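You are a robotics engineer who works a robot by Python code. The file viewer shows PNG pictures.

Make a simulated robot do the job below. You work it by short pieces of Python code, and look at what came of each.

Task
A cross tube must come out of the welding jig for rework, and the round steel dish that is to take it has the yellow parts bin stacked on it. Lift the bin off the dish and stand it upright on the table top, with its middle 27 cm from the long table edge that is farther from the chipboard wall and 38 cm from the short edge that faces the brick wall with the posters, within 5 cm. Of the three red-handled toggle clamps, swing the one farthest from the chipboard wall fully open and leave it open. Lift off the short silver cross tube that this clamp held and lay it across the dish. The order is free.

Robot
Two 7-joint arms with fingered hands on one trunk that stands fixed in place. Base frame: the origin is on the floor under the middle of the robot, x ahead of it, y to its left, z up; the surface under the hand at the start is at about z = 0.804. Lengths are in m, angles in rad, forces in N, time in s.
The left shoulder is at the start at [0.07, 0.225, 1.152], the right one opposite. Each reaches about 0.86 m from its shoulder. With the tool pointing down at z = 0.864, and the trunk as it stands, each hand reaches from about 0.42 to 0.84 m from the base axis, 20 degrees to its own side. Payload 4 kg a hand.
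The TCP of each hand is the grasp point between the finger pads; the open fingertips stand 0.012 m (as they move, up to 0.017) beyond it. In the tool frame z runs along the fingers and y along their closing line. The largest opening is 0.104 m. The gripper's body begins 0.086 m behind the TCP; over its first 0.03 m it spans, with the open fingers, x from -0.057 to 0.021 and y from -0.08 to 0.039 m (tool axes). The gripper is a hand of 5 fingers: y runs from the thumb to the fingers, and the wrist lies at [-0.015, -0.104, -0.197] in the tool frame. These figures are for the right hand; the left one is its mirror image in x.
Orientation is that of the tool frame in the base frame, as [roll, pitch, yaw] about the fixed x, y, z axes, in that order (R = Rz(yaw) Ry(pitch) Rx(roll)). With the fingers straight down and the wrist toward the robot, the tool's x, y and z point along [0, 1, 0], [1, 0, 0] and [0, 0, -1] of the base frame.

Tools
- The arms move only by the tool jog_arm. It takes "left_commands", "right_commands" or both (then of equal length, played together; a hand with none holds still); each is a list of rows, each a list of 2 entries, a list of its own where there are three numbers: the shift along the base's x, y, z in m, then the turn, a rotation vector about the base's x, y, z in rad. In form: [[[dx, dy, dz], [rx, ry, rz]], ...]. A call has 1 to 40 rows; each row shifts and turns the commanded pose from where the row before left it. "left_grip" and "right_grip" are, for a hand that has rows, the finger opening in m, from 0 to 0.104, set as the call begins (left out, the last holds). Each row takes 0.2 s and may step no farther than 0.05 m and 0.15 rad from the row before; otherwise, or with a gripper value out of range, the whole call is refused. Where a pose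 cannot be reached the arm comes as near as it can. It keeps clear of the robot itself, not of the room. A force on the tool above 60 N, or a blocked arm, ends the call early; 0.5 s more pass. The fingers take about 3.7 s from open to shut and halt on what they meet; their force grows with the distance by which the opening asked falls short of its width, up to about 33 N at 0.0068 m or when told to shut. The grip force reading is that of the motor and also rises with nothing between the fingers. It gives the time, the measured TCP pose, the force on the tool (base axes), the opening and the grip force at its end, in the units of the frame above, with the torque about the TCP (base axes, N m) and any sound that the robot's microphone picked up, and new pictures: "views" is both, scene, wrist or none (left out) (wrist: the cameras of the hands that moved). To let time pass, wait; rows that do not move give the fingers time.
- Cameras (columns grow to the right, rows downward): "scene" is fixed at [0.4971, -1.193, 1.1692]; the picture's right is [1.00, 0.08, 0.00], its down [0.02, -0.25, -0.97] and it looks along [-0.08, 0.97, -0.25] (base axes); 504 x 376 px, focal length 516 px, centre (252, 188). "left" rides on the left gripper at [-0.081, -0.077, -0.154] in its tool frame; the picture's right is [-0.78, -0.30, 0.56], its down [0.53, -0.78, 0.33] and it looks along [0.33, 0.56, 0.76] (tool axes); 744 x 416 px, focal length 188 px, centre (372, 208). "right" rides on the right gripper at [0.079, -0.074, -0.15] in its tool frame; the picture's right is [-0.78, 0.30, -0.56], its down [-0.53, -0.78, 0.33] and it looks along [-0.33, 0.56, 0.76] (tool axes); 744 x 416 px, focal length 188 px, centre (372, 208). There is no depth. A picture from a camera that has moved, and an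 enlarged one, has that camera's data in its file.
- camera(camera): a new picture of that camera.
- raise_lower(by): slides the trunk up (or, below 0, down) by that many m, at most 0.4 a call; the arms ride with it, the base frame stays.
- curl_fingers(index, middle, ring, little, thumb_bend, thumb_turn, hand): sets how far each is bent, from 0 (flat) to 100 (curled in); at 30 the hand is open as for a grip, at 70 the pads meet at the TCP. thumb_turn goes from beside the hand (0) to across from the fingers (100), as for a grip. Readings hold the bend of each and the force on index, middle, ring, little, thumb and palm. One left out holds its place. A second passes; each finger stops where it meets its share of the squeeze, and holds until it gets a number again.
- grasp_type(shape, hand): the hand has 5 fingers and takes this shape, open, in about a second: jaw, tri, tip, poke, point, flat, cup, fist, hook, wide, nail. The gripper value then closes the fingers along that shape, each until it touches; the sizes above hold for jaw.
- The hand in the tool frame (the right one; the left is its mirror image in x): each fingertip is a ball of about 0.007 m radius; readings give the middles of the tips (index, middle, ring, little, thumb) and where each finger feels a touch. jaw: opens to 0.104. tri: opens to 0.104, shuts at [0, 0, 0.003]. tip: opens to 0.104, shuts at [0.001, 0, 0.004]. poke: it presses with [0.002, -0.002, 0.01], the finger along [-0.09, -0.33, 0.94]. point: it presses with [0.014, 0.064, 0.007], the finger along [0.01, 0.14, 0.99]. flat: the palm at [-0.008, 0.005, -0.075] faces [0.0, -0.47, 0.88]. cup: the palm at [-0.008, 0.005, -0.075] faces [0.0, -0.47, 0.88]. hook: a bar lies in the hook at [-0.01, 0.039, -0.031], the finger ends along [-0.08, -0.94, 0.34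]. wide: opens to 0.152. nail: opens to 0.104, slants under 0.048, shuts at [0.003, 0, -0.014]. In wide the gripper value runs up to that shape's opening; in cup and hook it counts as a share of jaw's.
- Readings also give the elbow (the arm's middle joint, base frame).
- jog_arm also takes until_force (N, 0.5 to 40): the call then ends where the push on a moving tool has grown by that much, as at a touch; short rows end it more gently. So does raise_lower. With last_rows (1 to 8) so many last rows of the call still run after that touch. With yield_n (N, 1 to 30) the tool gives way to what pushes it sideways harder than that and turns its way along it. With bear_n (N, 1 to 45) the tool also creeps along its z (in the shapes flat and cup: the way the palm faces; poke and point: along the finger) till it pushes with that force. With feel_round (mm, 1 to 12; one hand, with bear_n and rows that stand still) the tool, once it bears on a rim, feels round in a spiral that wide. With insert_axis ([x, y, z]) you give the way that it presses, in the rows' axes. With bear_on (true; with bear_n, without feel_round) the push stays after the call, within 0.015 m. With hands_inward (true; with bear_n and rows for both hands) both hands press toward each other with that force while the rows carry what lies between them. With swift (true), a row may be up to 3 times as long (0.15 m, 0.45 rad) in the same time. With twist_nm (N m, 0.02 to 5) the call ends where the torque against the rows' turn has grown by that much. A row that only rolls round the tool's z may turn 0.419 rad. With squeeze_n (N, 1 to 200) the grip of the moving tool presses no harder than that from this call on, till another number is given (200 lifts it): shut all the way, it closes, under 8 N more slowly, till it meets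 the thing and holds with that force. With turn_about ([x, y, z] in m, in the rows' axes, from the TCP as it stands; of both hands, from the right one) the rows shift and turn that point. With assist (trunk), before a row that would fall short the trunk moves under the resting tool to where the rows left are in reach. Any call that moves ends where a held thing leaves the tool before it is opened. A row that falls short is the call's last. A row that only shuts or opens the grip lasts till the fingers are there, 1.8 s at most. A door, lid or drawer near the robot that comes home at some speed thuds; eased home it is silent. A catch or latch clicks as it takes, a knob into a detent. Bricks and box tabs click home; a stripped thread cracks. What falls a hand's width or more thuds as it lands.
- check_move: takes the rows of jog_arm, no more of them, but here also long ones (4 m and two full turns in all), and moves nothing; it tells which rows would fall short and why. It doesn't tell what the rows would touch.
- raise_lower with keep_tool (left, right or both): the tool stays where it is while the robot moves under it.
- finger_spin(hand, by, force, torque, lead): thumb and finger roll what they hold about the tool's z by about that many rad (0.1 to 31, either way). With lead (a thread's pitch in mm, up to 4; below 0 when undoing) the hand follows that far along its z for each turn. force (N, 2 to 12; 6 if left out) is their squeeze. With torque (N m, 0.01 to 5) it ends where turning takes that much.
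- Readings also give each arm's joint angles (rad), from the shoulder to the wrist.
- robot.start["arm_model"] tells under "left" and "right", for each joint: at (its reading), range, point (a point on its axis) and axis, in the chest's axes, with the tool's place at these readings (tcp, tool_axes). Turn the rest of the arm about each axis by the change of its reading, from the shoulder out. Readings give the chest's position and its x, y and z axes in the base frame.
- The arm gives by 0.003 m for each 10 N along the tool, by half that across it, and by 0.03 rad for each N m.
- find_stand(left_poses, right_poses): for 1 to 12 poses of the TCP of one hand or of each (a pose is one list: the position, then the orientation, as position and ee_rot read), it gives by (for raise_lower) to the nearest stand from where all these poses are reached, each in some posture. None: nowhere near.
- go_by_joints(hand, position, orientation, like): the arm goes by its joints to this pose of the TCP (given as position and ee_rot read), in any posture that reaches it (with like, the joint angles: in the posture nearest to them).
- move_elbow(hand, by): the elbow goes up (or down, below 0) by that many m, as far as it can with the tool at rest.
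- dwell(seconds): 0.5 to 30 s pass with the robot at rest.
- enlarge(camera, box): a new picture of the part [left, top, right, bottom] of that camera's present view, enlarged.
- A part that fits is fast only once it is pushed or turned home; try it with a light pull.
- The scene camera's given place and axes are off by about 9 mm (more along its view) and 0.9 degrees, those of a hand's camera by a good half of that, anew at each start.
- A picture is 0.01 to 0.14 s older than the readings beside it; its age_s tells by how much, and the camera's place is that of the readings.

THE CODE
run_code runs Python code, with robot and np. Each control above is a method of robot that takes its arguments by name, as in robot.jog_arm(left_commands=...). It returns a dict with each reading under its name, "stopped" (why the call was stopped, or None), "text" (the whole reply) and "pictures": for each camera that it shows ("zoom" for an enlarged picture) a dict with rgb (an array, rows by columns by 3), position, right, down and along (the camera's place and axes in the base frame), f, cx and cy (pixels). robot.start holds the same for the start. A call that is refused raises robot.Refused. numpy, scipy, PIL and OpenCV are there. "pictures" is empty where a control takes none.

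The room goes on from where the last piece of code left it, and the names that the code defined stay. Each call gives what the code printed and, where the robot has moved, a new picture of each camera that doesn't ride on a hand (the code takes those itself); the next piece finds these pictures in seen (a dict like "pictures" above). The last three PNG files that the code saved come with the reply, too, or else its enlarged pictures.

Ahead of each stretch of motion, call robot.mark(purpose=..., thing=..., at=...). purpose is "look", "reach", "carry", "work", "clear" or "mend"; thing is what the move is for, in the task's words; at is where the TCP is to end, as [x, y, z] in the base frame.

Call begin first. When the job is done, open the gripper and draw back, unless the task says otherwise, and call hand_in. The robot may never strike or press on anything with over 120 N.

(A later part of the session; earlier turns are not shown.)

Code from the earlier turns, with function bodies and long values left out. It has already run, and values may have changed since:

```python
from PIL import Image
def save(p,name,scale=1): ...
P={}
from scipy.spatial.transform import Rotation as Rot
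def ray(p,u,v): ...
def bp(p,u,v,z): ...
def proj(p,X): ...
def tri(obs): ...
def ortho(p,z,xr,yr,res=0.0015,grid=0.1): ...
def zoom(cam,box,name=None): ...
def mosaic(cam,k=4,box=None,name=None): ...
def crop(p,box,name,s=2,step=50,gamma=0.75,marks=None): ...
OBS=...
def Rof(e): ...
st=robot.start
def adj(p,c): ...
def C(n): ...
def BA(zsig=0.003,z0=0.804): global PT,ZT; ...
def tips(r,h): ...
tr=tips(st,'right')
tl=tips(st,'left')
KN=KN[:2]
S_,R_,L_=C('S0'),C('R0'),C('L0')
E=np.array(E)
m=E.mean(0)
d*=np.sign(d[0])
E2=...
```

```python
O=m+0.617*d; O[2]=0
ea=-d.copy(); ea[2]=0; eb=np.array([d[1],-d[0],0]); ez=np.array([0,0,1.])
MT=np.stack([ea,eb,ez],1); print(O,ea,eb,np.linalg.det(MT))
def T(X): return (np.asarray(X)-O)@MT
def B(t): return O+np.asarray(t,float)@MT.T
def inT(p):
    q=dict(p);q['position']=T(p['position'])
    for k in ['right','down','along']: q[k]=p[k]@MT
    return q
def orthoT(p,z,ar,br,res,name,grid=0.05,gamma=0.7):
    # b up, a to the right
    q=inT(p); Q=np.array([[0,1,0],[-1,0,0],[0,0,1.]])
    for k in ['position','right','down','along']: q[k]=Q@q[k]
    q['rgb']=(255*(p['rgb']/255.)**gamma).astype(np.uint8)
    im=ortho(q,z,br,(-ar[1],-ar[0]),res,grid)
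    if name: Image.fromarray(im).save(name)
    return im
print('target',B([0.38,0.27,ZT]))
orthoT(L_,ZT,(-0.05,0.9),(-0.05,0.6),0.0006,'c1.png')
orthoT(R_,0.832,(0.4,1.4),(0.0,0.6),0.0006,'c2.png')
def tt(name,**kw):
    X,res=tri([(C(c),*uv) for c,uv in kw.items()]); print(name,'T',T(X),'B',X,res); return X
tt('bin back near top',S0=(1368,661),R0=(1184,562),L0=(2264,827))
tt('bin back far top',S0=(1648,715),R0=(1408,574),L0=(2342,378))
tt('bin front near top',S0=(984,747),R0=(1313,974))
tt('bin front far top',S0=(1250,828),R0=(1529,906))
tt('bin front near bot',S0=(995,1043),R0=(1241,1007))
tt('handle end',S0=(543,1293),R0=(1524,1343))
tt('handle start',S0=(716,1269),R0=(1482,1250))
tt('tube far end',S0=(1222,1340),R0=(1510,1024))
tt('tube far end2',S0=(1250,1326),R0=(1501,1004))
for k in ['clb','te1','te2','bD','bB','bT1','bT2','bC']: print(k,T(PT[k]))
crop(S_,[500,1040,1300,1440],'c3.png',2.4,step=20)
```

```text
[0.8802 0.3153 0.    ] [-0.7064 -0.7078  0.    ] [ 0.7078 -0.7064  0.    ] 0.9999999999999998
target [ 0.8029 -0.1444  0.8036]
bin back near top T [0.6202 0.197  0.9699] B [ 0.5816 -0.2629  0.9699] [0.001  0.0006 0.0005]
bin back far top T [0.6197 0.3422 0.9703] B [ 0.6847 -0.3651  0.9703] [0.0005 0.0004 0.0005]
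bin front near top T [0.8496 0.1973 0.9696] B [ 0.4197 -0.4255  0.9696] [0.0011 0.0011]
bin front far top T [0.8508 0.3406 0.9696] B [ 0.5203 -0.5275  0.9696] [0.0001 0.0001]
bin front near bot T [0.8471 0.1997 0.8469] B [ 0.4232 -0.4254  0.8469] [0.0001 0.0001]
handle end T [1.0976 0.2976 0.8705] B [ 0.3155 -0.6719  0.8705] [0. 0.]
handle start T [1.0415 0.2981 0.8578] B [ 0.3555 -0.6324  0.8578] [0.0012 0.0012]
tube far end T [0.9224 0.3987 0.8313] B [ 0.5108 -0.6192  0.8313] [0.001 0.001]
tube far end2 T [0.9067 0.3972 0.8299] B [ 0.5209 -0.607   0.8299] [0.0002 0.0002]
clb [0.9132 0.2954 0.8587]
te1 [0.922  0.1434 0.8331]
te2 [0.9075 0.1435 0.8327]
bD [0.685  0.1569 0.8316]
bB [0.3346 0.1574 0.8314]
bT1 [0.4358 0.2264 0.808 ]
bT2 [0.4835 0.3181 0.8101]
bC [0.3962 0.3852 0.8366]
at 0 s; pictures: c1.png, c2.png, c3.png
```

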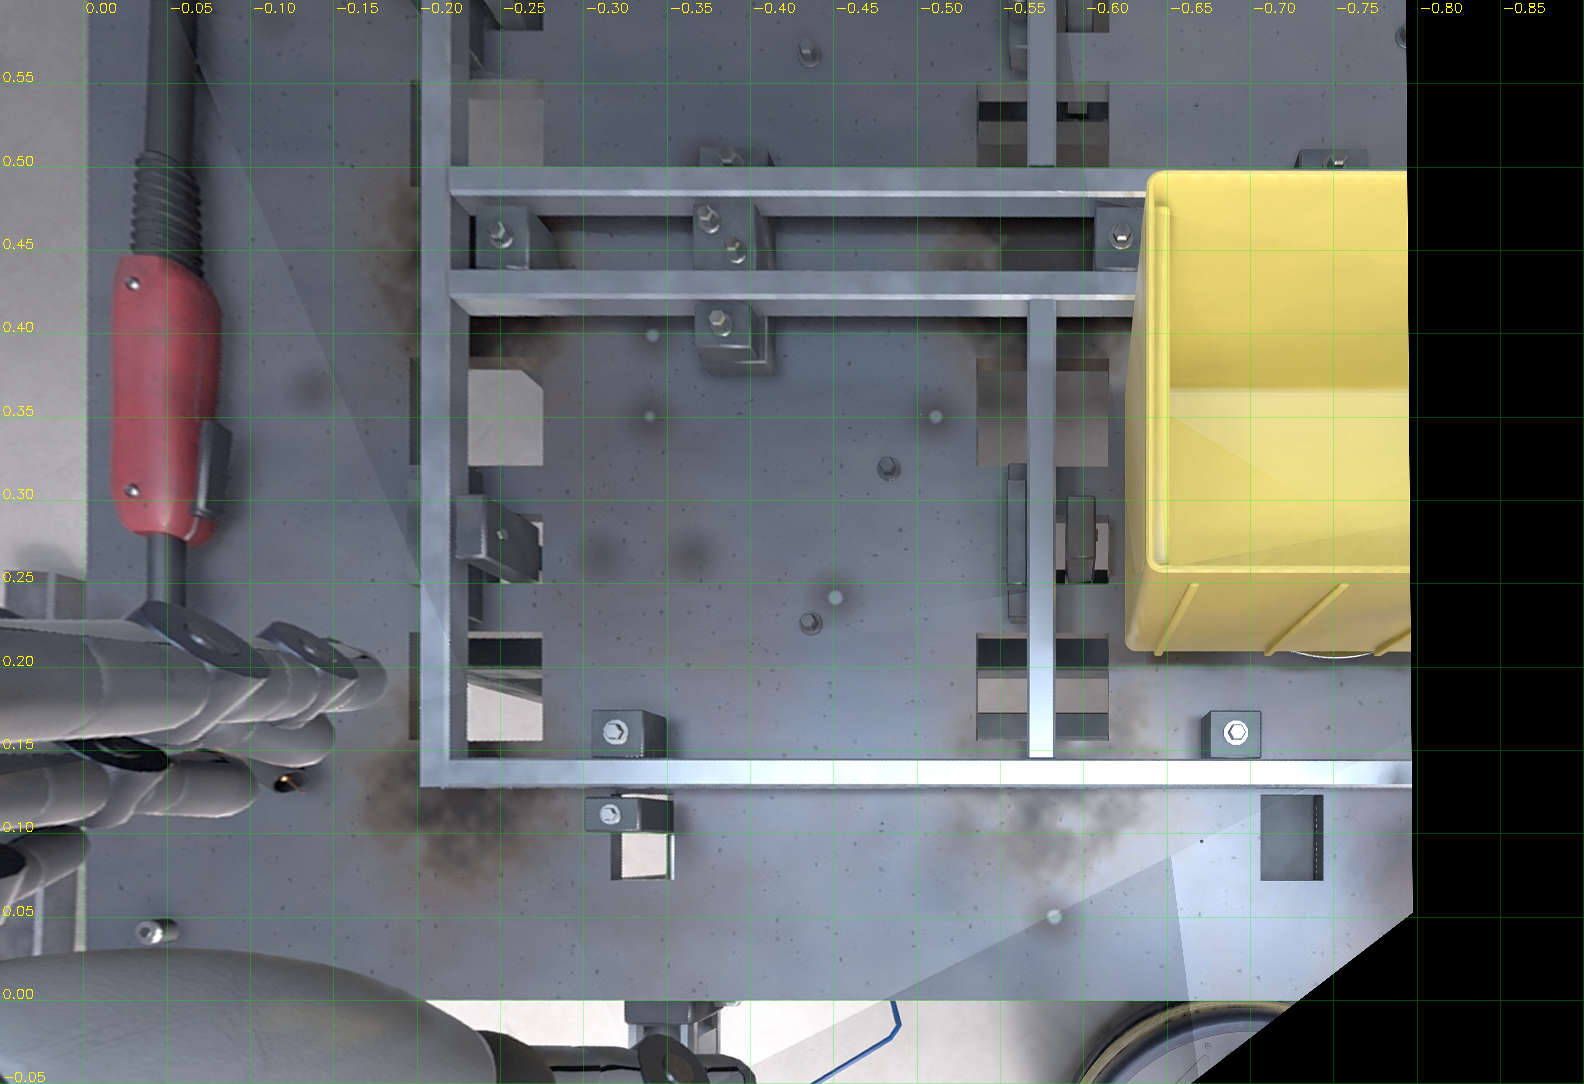

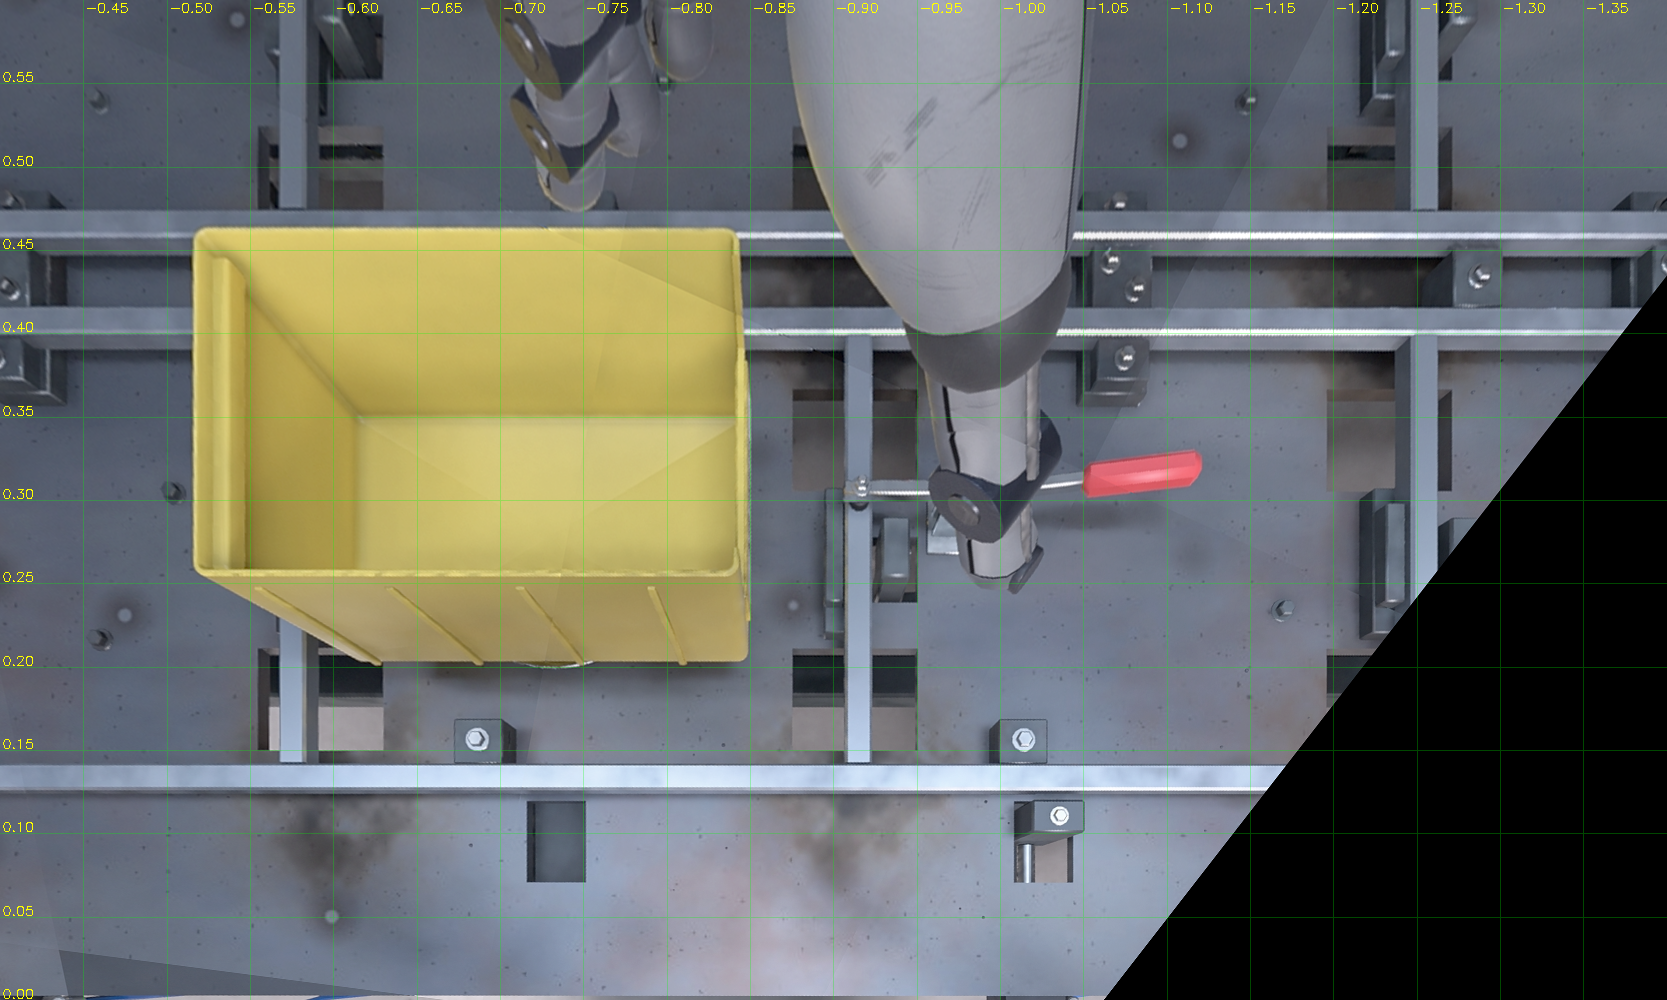

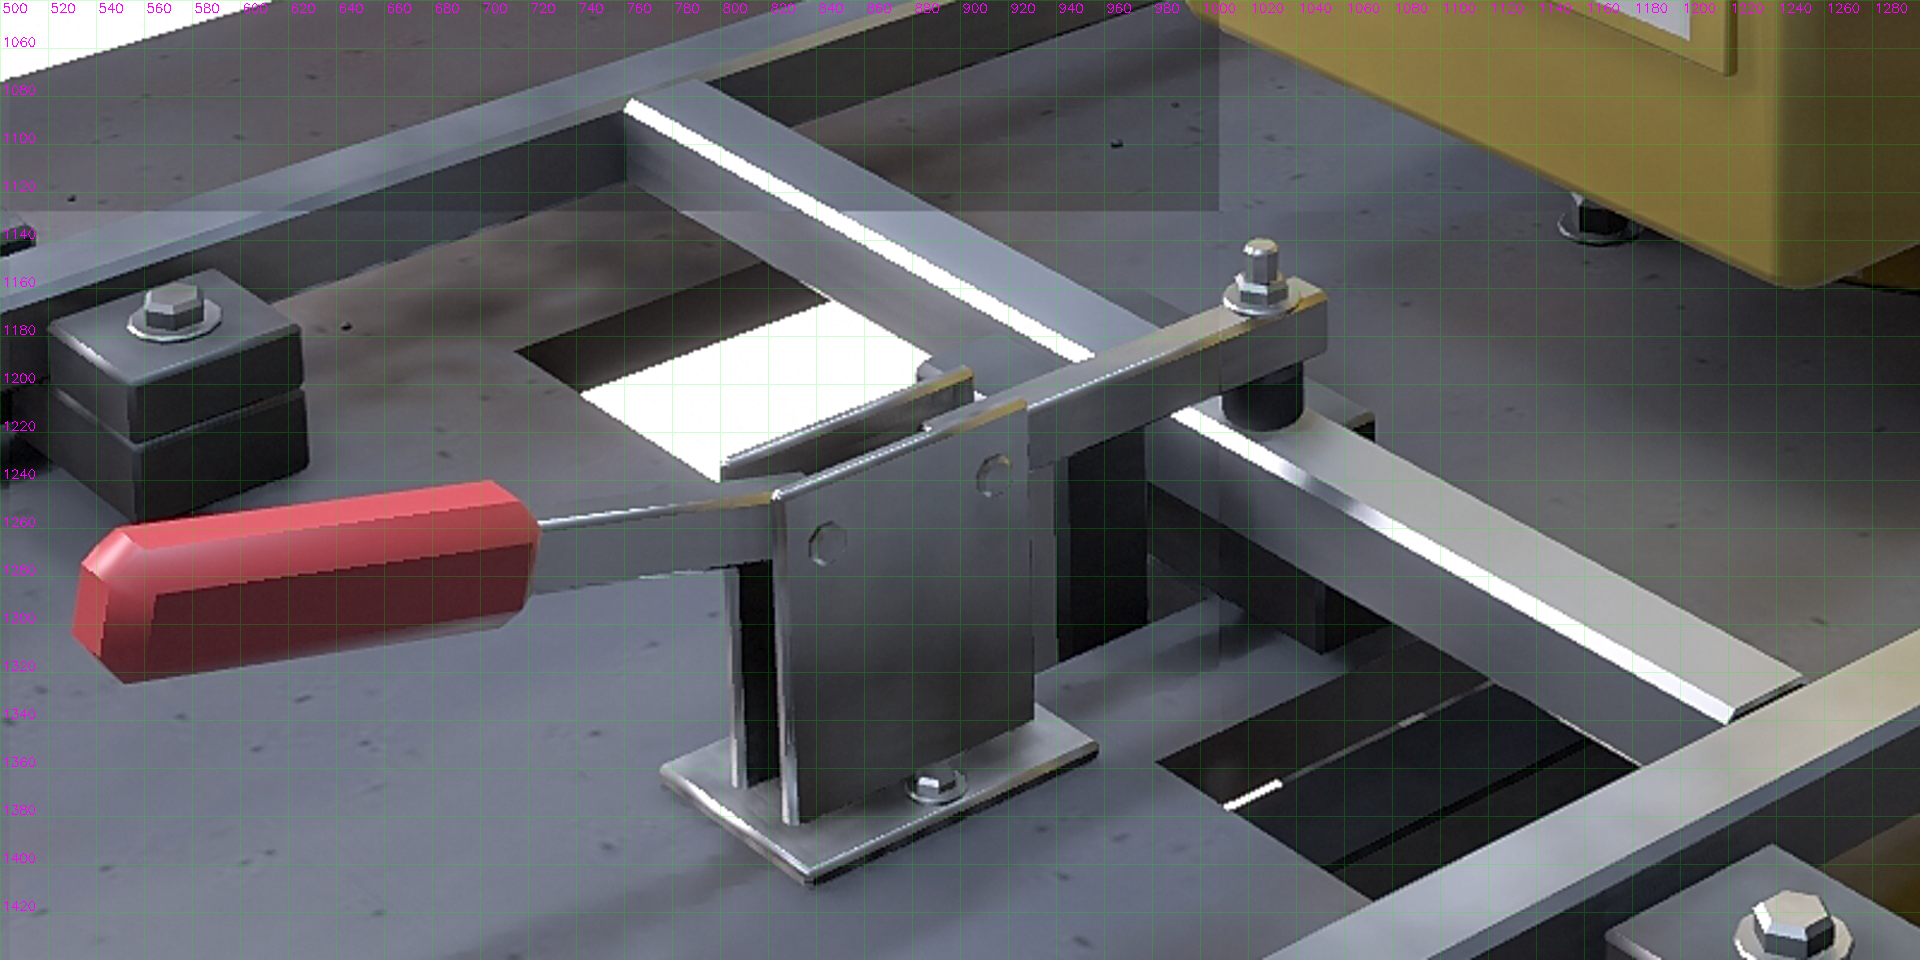

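```python
from scipy.spatial.transform import Slerp
from scipy.interpolate import PchipInterpolator
def RT(yaw=0,tilt=0,rb=0):
    """tool orientation; yaw 0: tool y along +b; tilt: fingers lean forward; rb: turn about -b (handle opening way). degrees"""
    R0=np.array([[-1,0,0],[0,1,0],[0,0,-1.]]).T
    R=Rot.from_rotvec([0,-np.radians(rb),0]).as_matrix()@Rot.from_euler('z',yaw,degrees=True).as_matrix()@Rot.from_euler('x',tilt,degrees=True).as_matrix()@R0
    return MT@R
def eul(R): return Rot.from_matrix(R).as_euler('xyz')
last=robot.start
def pose(h,r=None):
    r=r or last
    return np.array(r[h+'_position']),Rof(r[h+'_ee_rot'])
def rows_from(ps,Rs):
    return [[(ps[i+1]-ps[i]).tolist(),Rot.from_matrix(Rs[i+1]@Rs[i].T).as_rotvec().tolist()] for i in range(len(ps)-1)]
def path(wps,v=0.03,w=0.1,n=None,ease=True):
    """smooth path through waypoints [(pos,R)], first = present pose"""
    ps=np.array([p for p,_ in wps]);Rs=Rot.from_matrix([R for _,R in wps])
    seg=np.maximum(np.linalg.norm(np.diff(ps,axis=0),axis=1)/v,(Rs[1:]*Rs[:-1].inv()).magnitude()/w)+1e-6
    s=np.concatenate([[0],np.cumsum(seg)])
    if n is None: n=max(2,int(np.ceil(s[-1]))+(2 if ease else 0))
    wt=np.ones(n)
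    if ease and n>=5: wt[0]=wt[-1]=0.35;wt[1]=wt[-2]=0.7
    u=np.concatenate([[0],np.cumsum(wt)]);u=np.clip(u/u[-1]*s[-1],0,s[-1])
    pp=B(PchipInterpolator(s,T(ps))(u));RR=Slerp(s,Rs)(u).as_matrix()
    return rows_from(pp,RR)
def chk(h,wps):
    r=robot.check_move(**{h+'_commands':rows_from([p for p,_ in wps],[R for _,R in wps])}); print(r['text'])
print(MT.T@RT(0,17))
Rb=RT(0,17)
chk('left',[pose('left'),(B([0.729,0.19,1.01]),Rb),(B([0.729,0.197,0.937]),Rb),(B([0.729,0.197,0.98]),Rb),(B([0.394,0.197,0.98]),Rb),(B([0.394,0.197,0.893]),Rb)])
piv=np.array([0.995,0.297,0.848])
def hp(phi,r=0.085): return B(piv+r*np.array([np.cos(np.radians(phi)),0,np.sin(np.radians(phi))]))
chk('right',[pose('right'),(hp(12)+[0,0,0.07],RT(0,0,-10))]+[(hp(f),RT(0,0,f-22)) for f in [12,30,50,70,90,100]])
chk('right',[pose('right'),(hp(12)+[0,0,0.07],RT(0,0,-10)),(B([0.914,0.2,0.9]),RT(90)),(B([0.914,0.2,0.825]),RT(90)),(B([0.914,0.2,0.9]),RT(90)),(B([0.735,0.2,0.9]),RT(90)),(B([0.735,0.2,0.85]),RT(90))])
def onplane(p,u,v,ax,val):
    q=inT(p);dd=ray(q,u,v);return q['position']+dd*(val-q['position'][ax])/dd[ax]
for n,uv in [('base corners',(665,770)),('',(812,875)),('',(1097,745))]:
    print(n,onplane(S_,500+uv[0]/2.4,1040+uv[1]/2.4,2,ZT+0.003))
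for n,uv in [('plate bot l',(795,824)),('plate bot r',(1034,716))]:
    print(n,onplane(S_,500+uv[0]/2.4,1040+uv[1]/2.4,2,ZT+0.003))
for n,uv in [('piv handle',(828,543)),('piv arm',(995,476)),('top l',(780,497)),('top r',(1027,402))]:
    print(n,onplane(S_,500+uv[0]/2.4,1040+uv[1]/2.4,1,0.307))
```

```text
[[-1.     -0.      0.    ]
 [-0.      0.9563  0.2924]
 [ 0.      0.2924 -0.9563]]
every row is in reach
left fingertips at the last pose, as now bent (base frame): [[0.777, -0.146, 0.907], [0.789, -0.135, 0.906], [0.801, -0.123, 0.91], [0.806, -0.106, 0.927], [0.701, -0.063, 0.873]]
every row is in reach
right fingertips at the last pose, as now bent (base frame): [[0.437, -0.63, 0.926], [0.435, -0.634, 0.942], [0.435, -0.634, 0.96], [0.445, -0.622, 0.978], [0.355, -0.548, 0.932]]
every row is in reach
right fingertips at the last pose, as now bent (base frame): [[0.539, -0.301, 0.847], [0.552, -0.312, 0.846], [0.564, -0.324, 0.85], [0.573, -0.336, 0.869], [0.46, -0.388, 0.848]]
base corners [1.0098 0.2827 0.8066]
 [1.0096 0.3169 0.8066]
 [0.9613 0.3168 0.8066]
plate bot l [1.0042 0.3055 0.8066]
plate bot r [0.9632 0.3051 0.8066]
piv handle [0.9982 0.307  0.8468]
piv arm [0.9703 0.307  0.8467]
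top l [1.0056 0.307  0.8561]
top r [0.9645 0.307  0.8558]
at 0 s; pictures: scene
```

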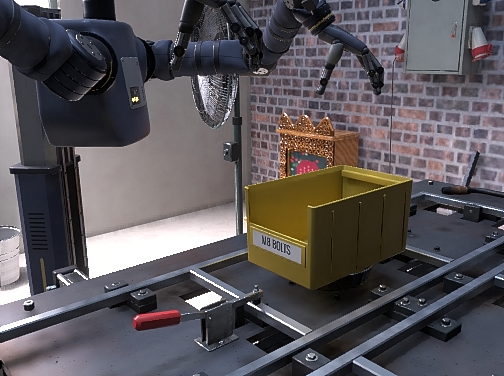

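```python
def show(r,h):
    p,R=pose(h,r)
    print('t',r['time'],'stopped',r['stopped'],'| T',T(p),'z_T',MT.T@R[:,2],'y_T',MT.T@R[:,1])
    print('F_T',np.round(np.array(r[h+'_wrist_force'])@MT,1),'M_T',np.round(np.array(r[h+'_torque'])@MT,2),'w',r[h+'_width'],'gf',r[h+'_grasp_force'],'ff',r[h+'_finger forces'],'bend',r[h+'_bend'])
    print('q',r[h+'_joint angles'],'elbow',r[h+'_elbow'],'chest',r['chest position'])
    print('tips T',np.round(T(tips(r,h)),4).tolist())
    for k in r:
        if k not in robot.start: print(k,r[k])
def jog(h,rows,grip=None,quiet=False,**kw):
    global last
    a={h+'_commands':rows}
    if grip is not None: a[h+'_grip']=grip
    last=robot.jog_arm(**a,**kw)
    if not quiet: show(last,h)
    return last
Z=[[0,0,0],[0,0,0]]
robot.mark(purpose='reach',thing='yellow parts bin',at=B([0.729,0.197,0.937]).tolist())
rows=path([pose('left'),(B([0.70,0.185,1.03]),Rb),(B([0.729,0.194,0.995]),Rb)],v=0.035,w=0.11)
print(len(rows))
r=jog('left',rows,0.05)
print(r['text'])
mosaic('left',4,[200,110,550,310],'L1');mosaic('scene',4,[130,0,500,280],'S1')
rim=[B([a,0.197,0.97]) for a in [0.62,0.68,0.729,0.78,0.85]]
crop(C('L1'),[744,416,2400,1500],'c1.png',1,100,marks=rim+list(tips(last,'left')))
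crop(C('S1'),[700,100,1800,1200],'c2.png',1.2,100,marks=rim+list(tips(last,'left')))
```

```text
11
t 3.3 stopped None | T [0.7279 0.1943 0.9958] z_T [-0.0008  0.2923 -0.9563] y_T [-0.0025  0.9563  0.2923]
F_T [-0.4 -0.3 -0.6] M_T [-0.03  0.   -0.02] w 0.0491 gf 0.1 ff [0.1, 0.0, 0.0, 0.1, 0.0, 0.0] bend [51.0, 51.0, 51.0, 51.0, 50.0, 100.0]
q [1.597, -0.346, -1.588, 1.197, 0.836, -0.932, 1.031] elbow [0.3746, 0.0961, 1.158] chest [0.0001, 0.0003, 1.1507]
tips T [[0.7336, 0.2264, 1.0013], [0.7172, 0.2259, 1.0005], [0.7008, 0.2258, 1.0049], [0.686, 0.2244, 1.0177], [0.7285, 0.1649, 0.9833]]
left joints allow a turn about the tool's z of [0.873, 0.0]
time: 3.3
left_position: [0.5036, -0.3372, 0.9958]
left_ee_rot: [2.845, 0.0, 0.789]
left_wrist_force: [0.1, 0.5, -0.6]
left_torque: [0.02, 0.02, -0.02]
left_width: 0.0491
left_grasp_force: 0.1
left_shape: jaw
left_bend: [51.0, 51.0, 51.0, 51.0, 50.0, 100.0]
left_finger forces: [0.1, 0.0, 0.0, 0.1, 0.0, 0.0]
left_fingertips: [[-0.0058, 0.0323, 0.0041], [0.0106, 0.0316, 0.0047], [0.027, 0.0328, 0.0005], [0.0418, 0.0353, -0.0121], [-0.0005, -0.0318, 0.0034]]
left_joint angles: [1.597, -0.346, -1.588, 1.197, 0.836, -0.932, 1.031]
left_elbow: [0.3746, 0.0961, 1.158]
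right_position: [0.3767, -0.4206, 1.1553]
right_ee_rot: [3.14, -0.001, 1.574]
right_wrist_force: [0.5, 0.2, 0.2]
right_torque: [0.02, 0.02, -0.01]
right_width: 0.1036
right_grasp_force: 0.1
right_shape: jaw
right_bend: [30.0, 30.0, 30.0, 30.0, 30.0, 97.0]
right_finger forces: [0.0, 0.1, 0.0, 0.1, 0.0, 0.0]
right_fingertips: [[0.006, 0.0572, 0.0029], [-0.0113, 0.0595, 0.0039], [-0.0279, 0.0578, -0.0004], [-0.0435, 0.057, -0.0187], [0.0003, -0.0583, 0.0016]]
right_joint angles: [0.695, 2.128, -0.302, 2.094, 1.979, -1.112, 0.326]
right_elbow: [-0.0236, -0.5081, 1.2943]
left joints allow a turn about the tool's z of: [0.873, 0.0]
trunk travel left (down, up): [-0.647, 0.293]
chest position: [0.0001, 0.0003, 1.1507]
chest axes: [[1.0, 0.0, -0.0001], [0.0, 1.0, 0.0003], [0.0001, -0.0003, 1.0]]
at 3 s; pictures: scene, c1.png, c2.png
```

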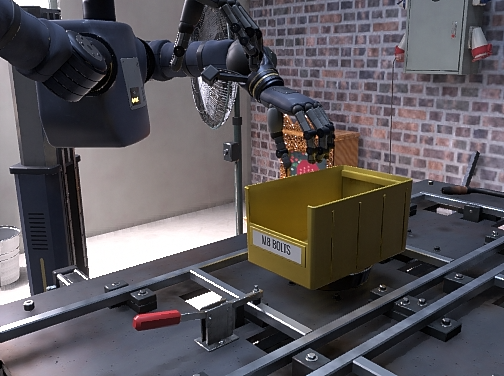

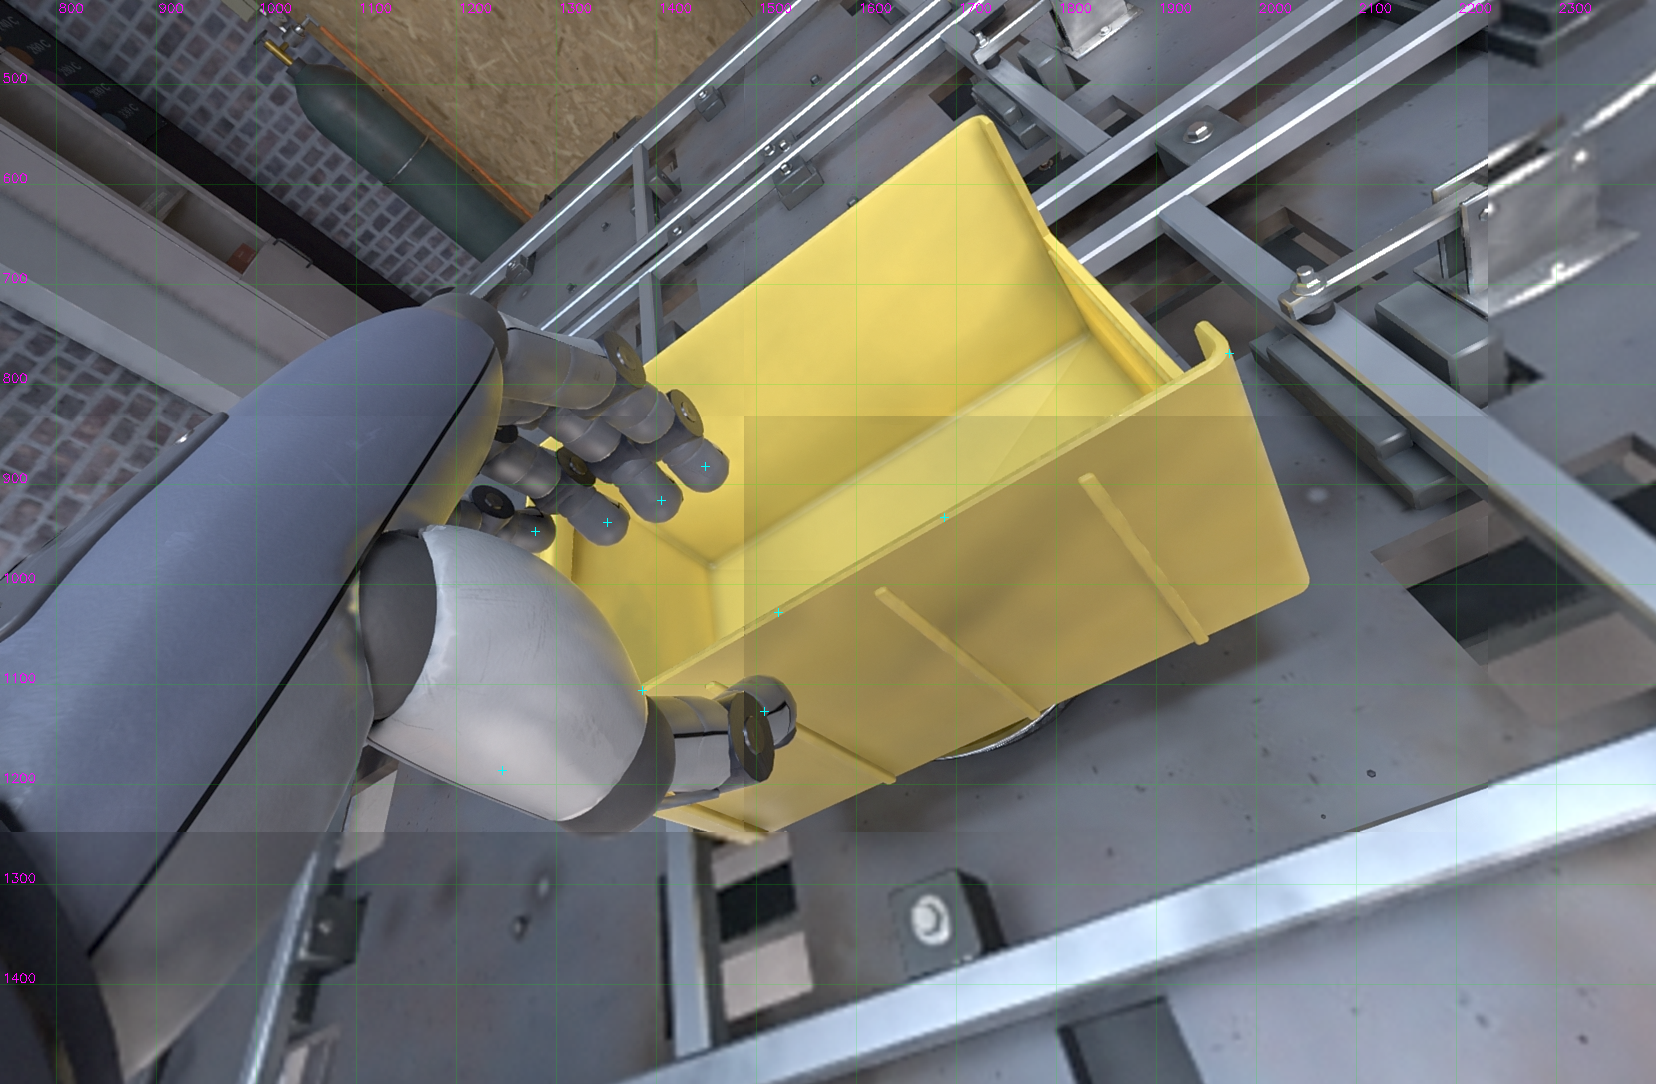

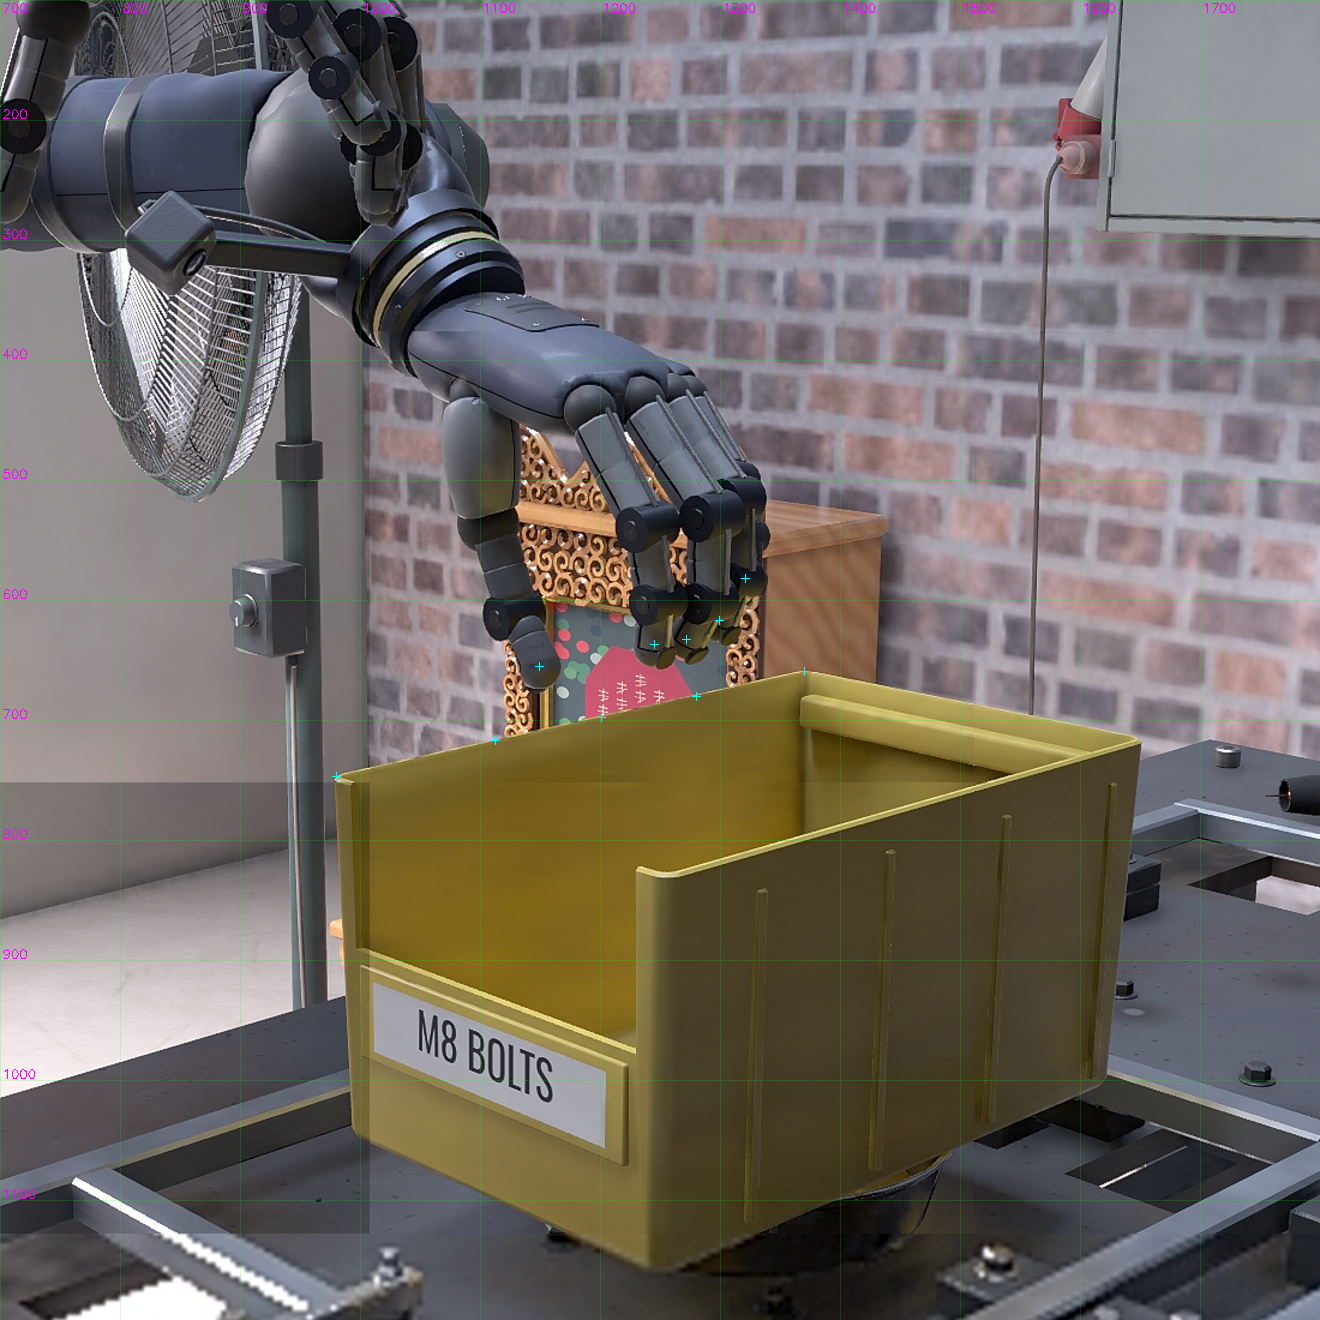

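```python
mosaic('left',4,[200,0,744,416],'L1')
crop(C('L1'),[1488,0,2976,1250],'c1.png',1.2,100,marks=[B([0.998,0.289,0.847]),B([0.9703,0.289,0.847]),hp(12,0.1),PT['clb'],PT['bD']])
mosaic('right',4,[0,0,550,416],'R1')
crop(C('R1'),[600,300,1800,1400],'c2.png',1.1,100,marks=rim+list(tips(last,'left')))
```

```text
at 3 s; pictures: c1.png, c2.png
```

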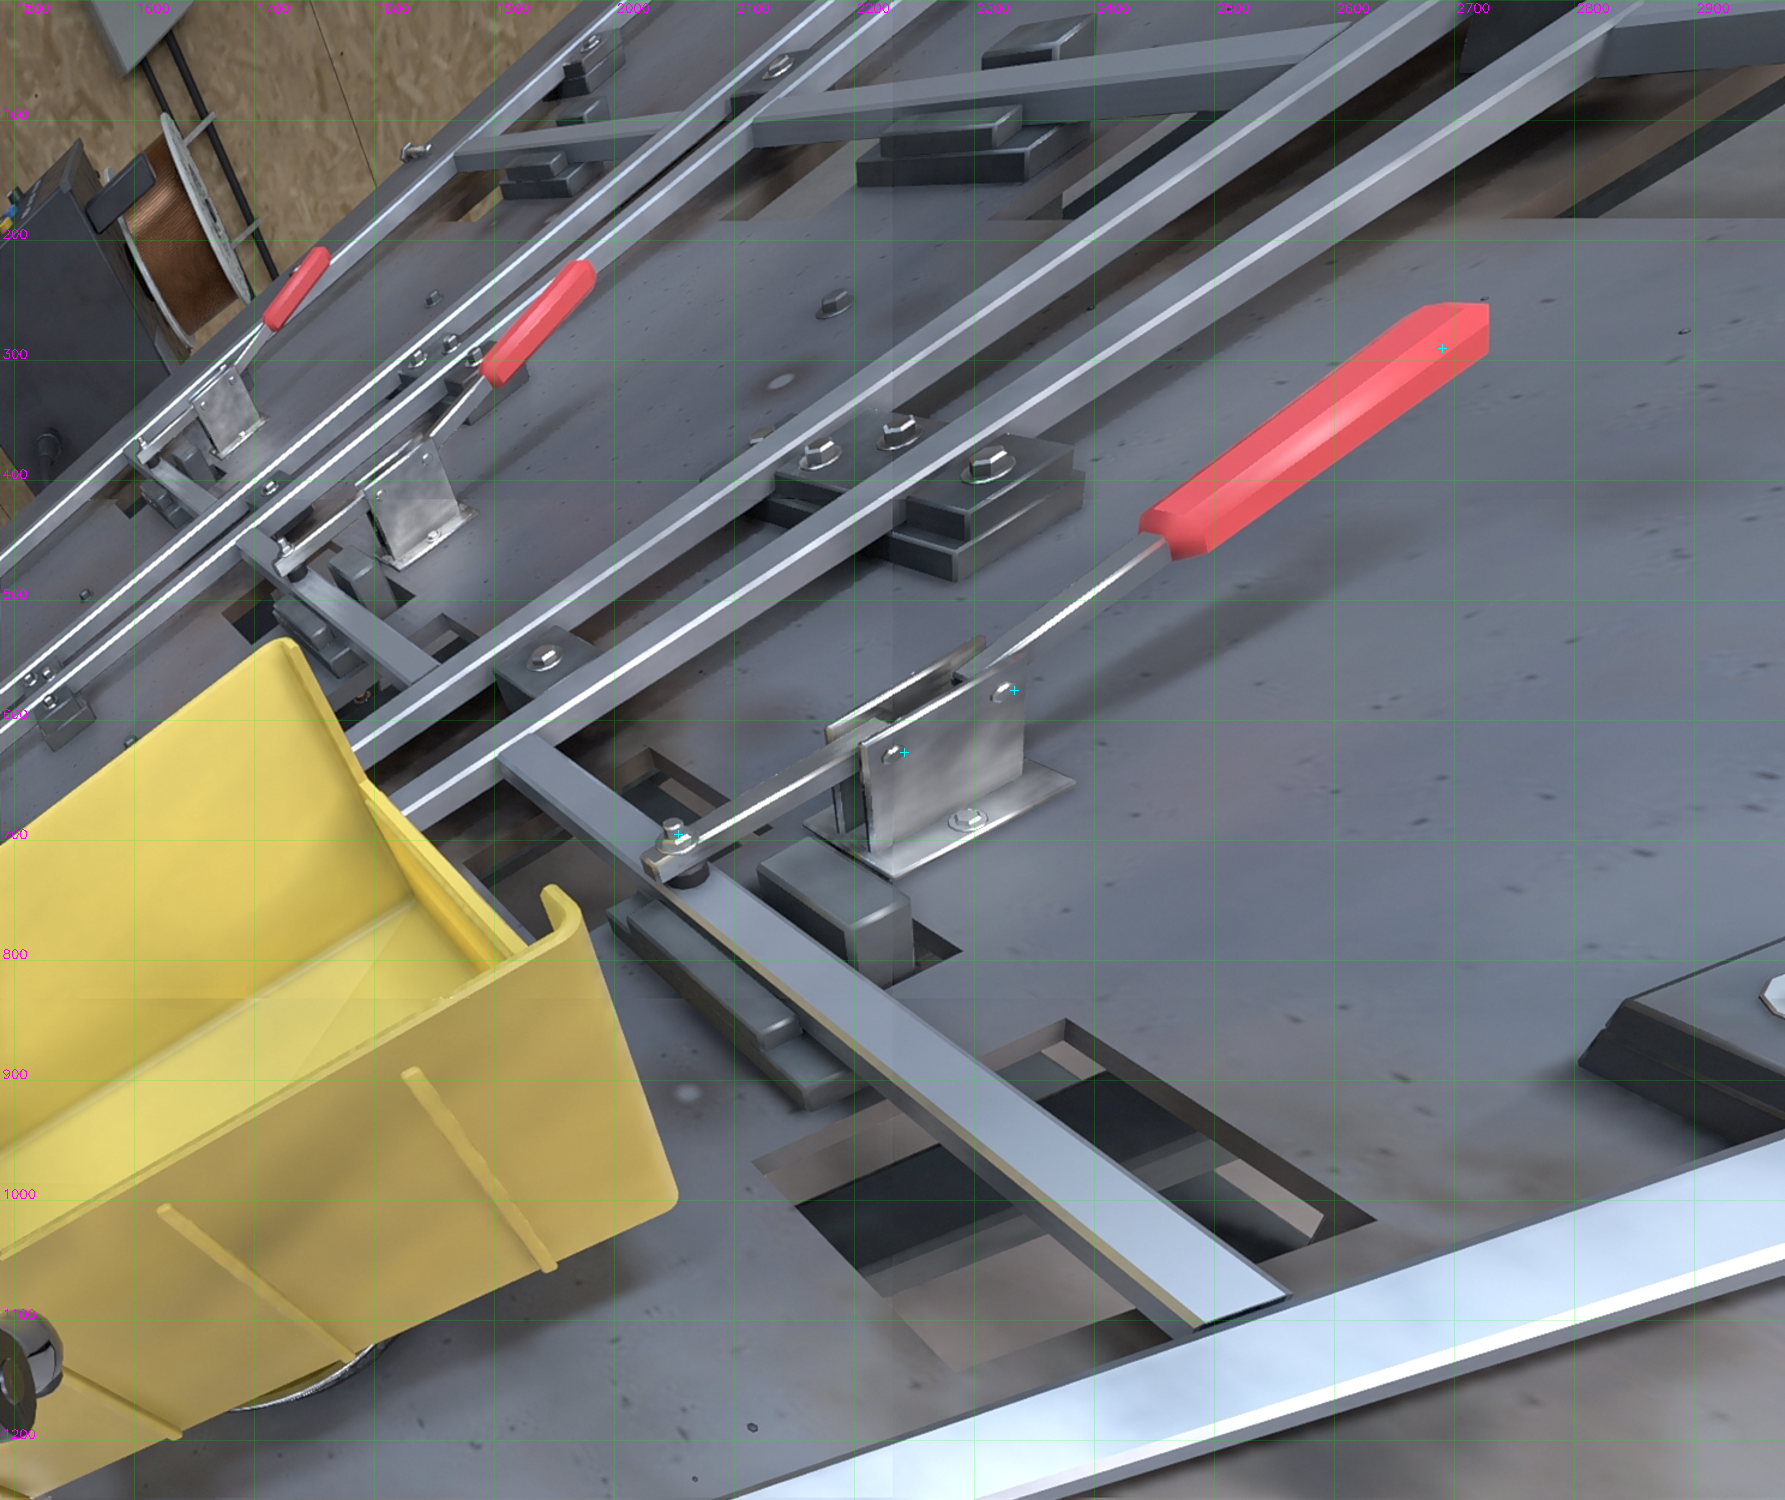

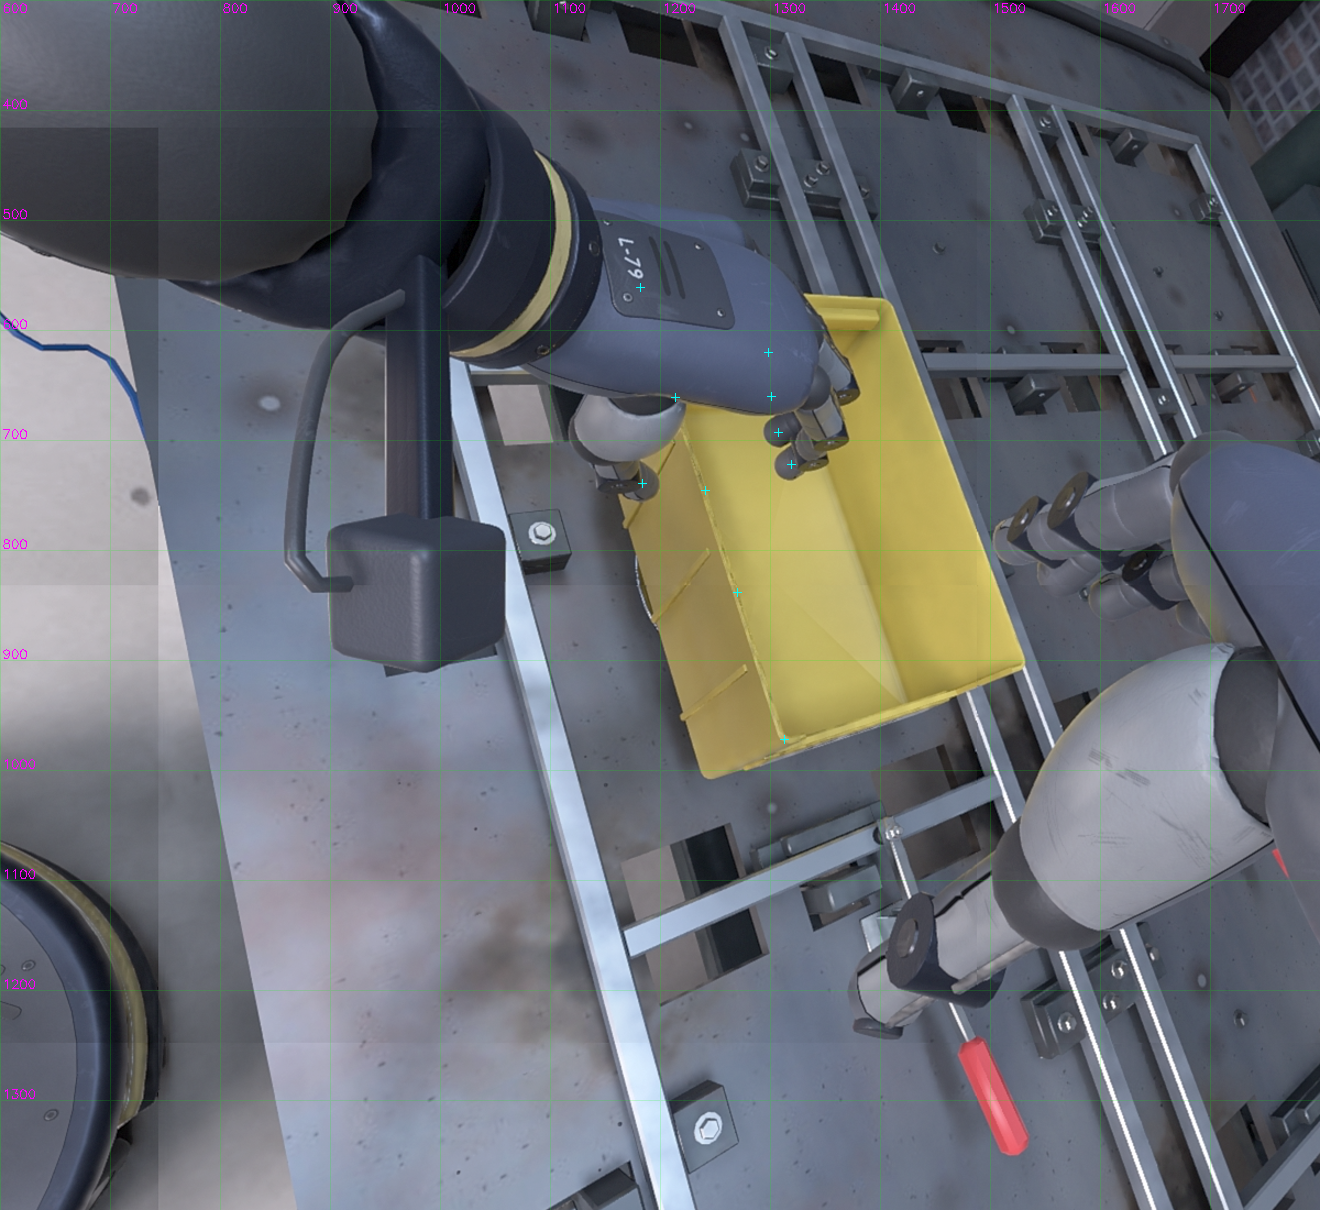

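```python
r=jog('left',path([pose('left'),(B([0.730,0.198,0.935]),Rb)],v=0.018,n=5),0.03)
r=jog('left',[Z],0.0)
r=jog('left',[Z,Z])
mosaic('scene',4,[260,100,500,300],'S2')
crop(C('S2'),[900,300,1800,1250],'c2.png',1.2,100,marks=rim+list(tips(last,'left')))
```

```text
t 4.9 stopped None | T [0.7321 0.1979 0.9326] z_T [ 0.0028  0.2923 -0.9563] y_T [0.0058 0.9563 0.2923]
F_T [-0.8  0.6  0. ] M_T [ 0.03  0.01 -0.02] w 0.0295 gf 0.1 ff [0.1, 0.0, 0.0, 0.0, 0.0, 0.1] bend [59.0, 59.0, 58.0, 59.0, 59.0, 100.0]
q [1.431, -0.363, -1.614, 1.154, 0.681, -0.89, 1.031] elbow [0.3684, 0.0894, 1.1082] chest [0.0002, -0.0006, 1.1513]
tips T [[0.7383, 0.2188, 0.9354], [0.7212, 0.2202, 0.9353], [0.7059, 0.2197, 0.9393], [0.69, 0.2171, 0.9512], [0.7316, 0.177, 0.9226]]
left joints allow a turn about the tool's z of [0.524, 0.0]
t 7.0 stopped None | T [0.7321 0.1972 0.9328] z_T [ 0.0037  0.2913 -0.9566] y_T [0.0087 0.9566 0.2913]
F_T [0.2 0.2 1. ] M_T [-0.02  0.02 -0.03] w 0.0 gf 33.1 ff [16.2, 7.4, 2.9, 0.0, 26.3, 0.0] bend [70.0, 71.0, 71.0, 71.0, 69.0, 100.0]
q [1.431, -0.363, -1.614, 1.152, 0.684, -0.888, 1.03] elbow [0.3684, 0.0894, 1.1082] chest [0.0002, -0.0008, 1.1513]
tips T [[0.7388, 0.2045, 0.9311], [0.7215, 0.2027, 0.9311], [0.7046, 0.1997, 0.9343], [0.6898, 0.1992, 0.9469], [0.7337, 0.1915, 0.9295]]
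left_mean force [0.05, -0.41, 0.12]
left_touch [[-0.007, 0.0033, 0.0028], [0.0103, -0.0002, 0.0022], [0.0261, -0.0009, -0.0022], None, [-0.0007, -0.0023, 0.0022]]
right_mean force [-0.03, -0.3, 0.0]
left joints allow a turn about the tool's z of [0.524, 0.0]
t 7.6 stopped None | T [0.7321 0.1973 0.9329] z_T [ 0.0056  0.2913 -0.9566] y_T [0.0081 0.9566 0.2913]
F_T [0.4 0.5 0.7] M_T [ 0.01 -0.04 -0.06] w 0.0 gf 32.7 ff [16.6, 7.2, 2.7, 0.0, 26.6, 0.0] bend [70.0, 71.0, 71.0, 71.0, 69.0, 100.0]
q [1.429, -0.363, -1.614, 1.152, 0.682, -0.888, 1.03] elbow [0.3684, 0.0894, 1.1082] chest [0.0003, -0.0008, 1.1513]
tips T [[0.7388, 0.2047, 0.9312], [0.7212, 0.2026, 0.9312], [0.704, 0.201, 0.9338], [0.6905, 0.1978, 0.947], [0.7337, 0.1917, 0.9296]]
left_mean force [-0.08, -0.34, -0.19]
left_touch [[-0.0073, 0.0026, 0.0032], [0.01, 0.0006, 0.0024], [0.0263, -0.0016, -0.0018], None, [-0.0015, -0.0014, 0.003]]
right_mean force [-0.57, 0.05, -0.03]
left joints allow a turn about the tool's z of [0.524, 0.0]
at 8 s; pictures: scene, c2.png
```

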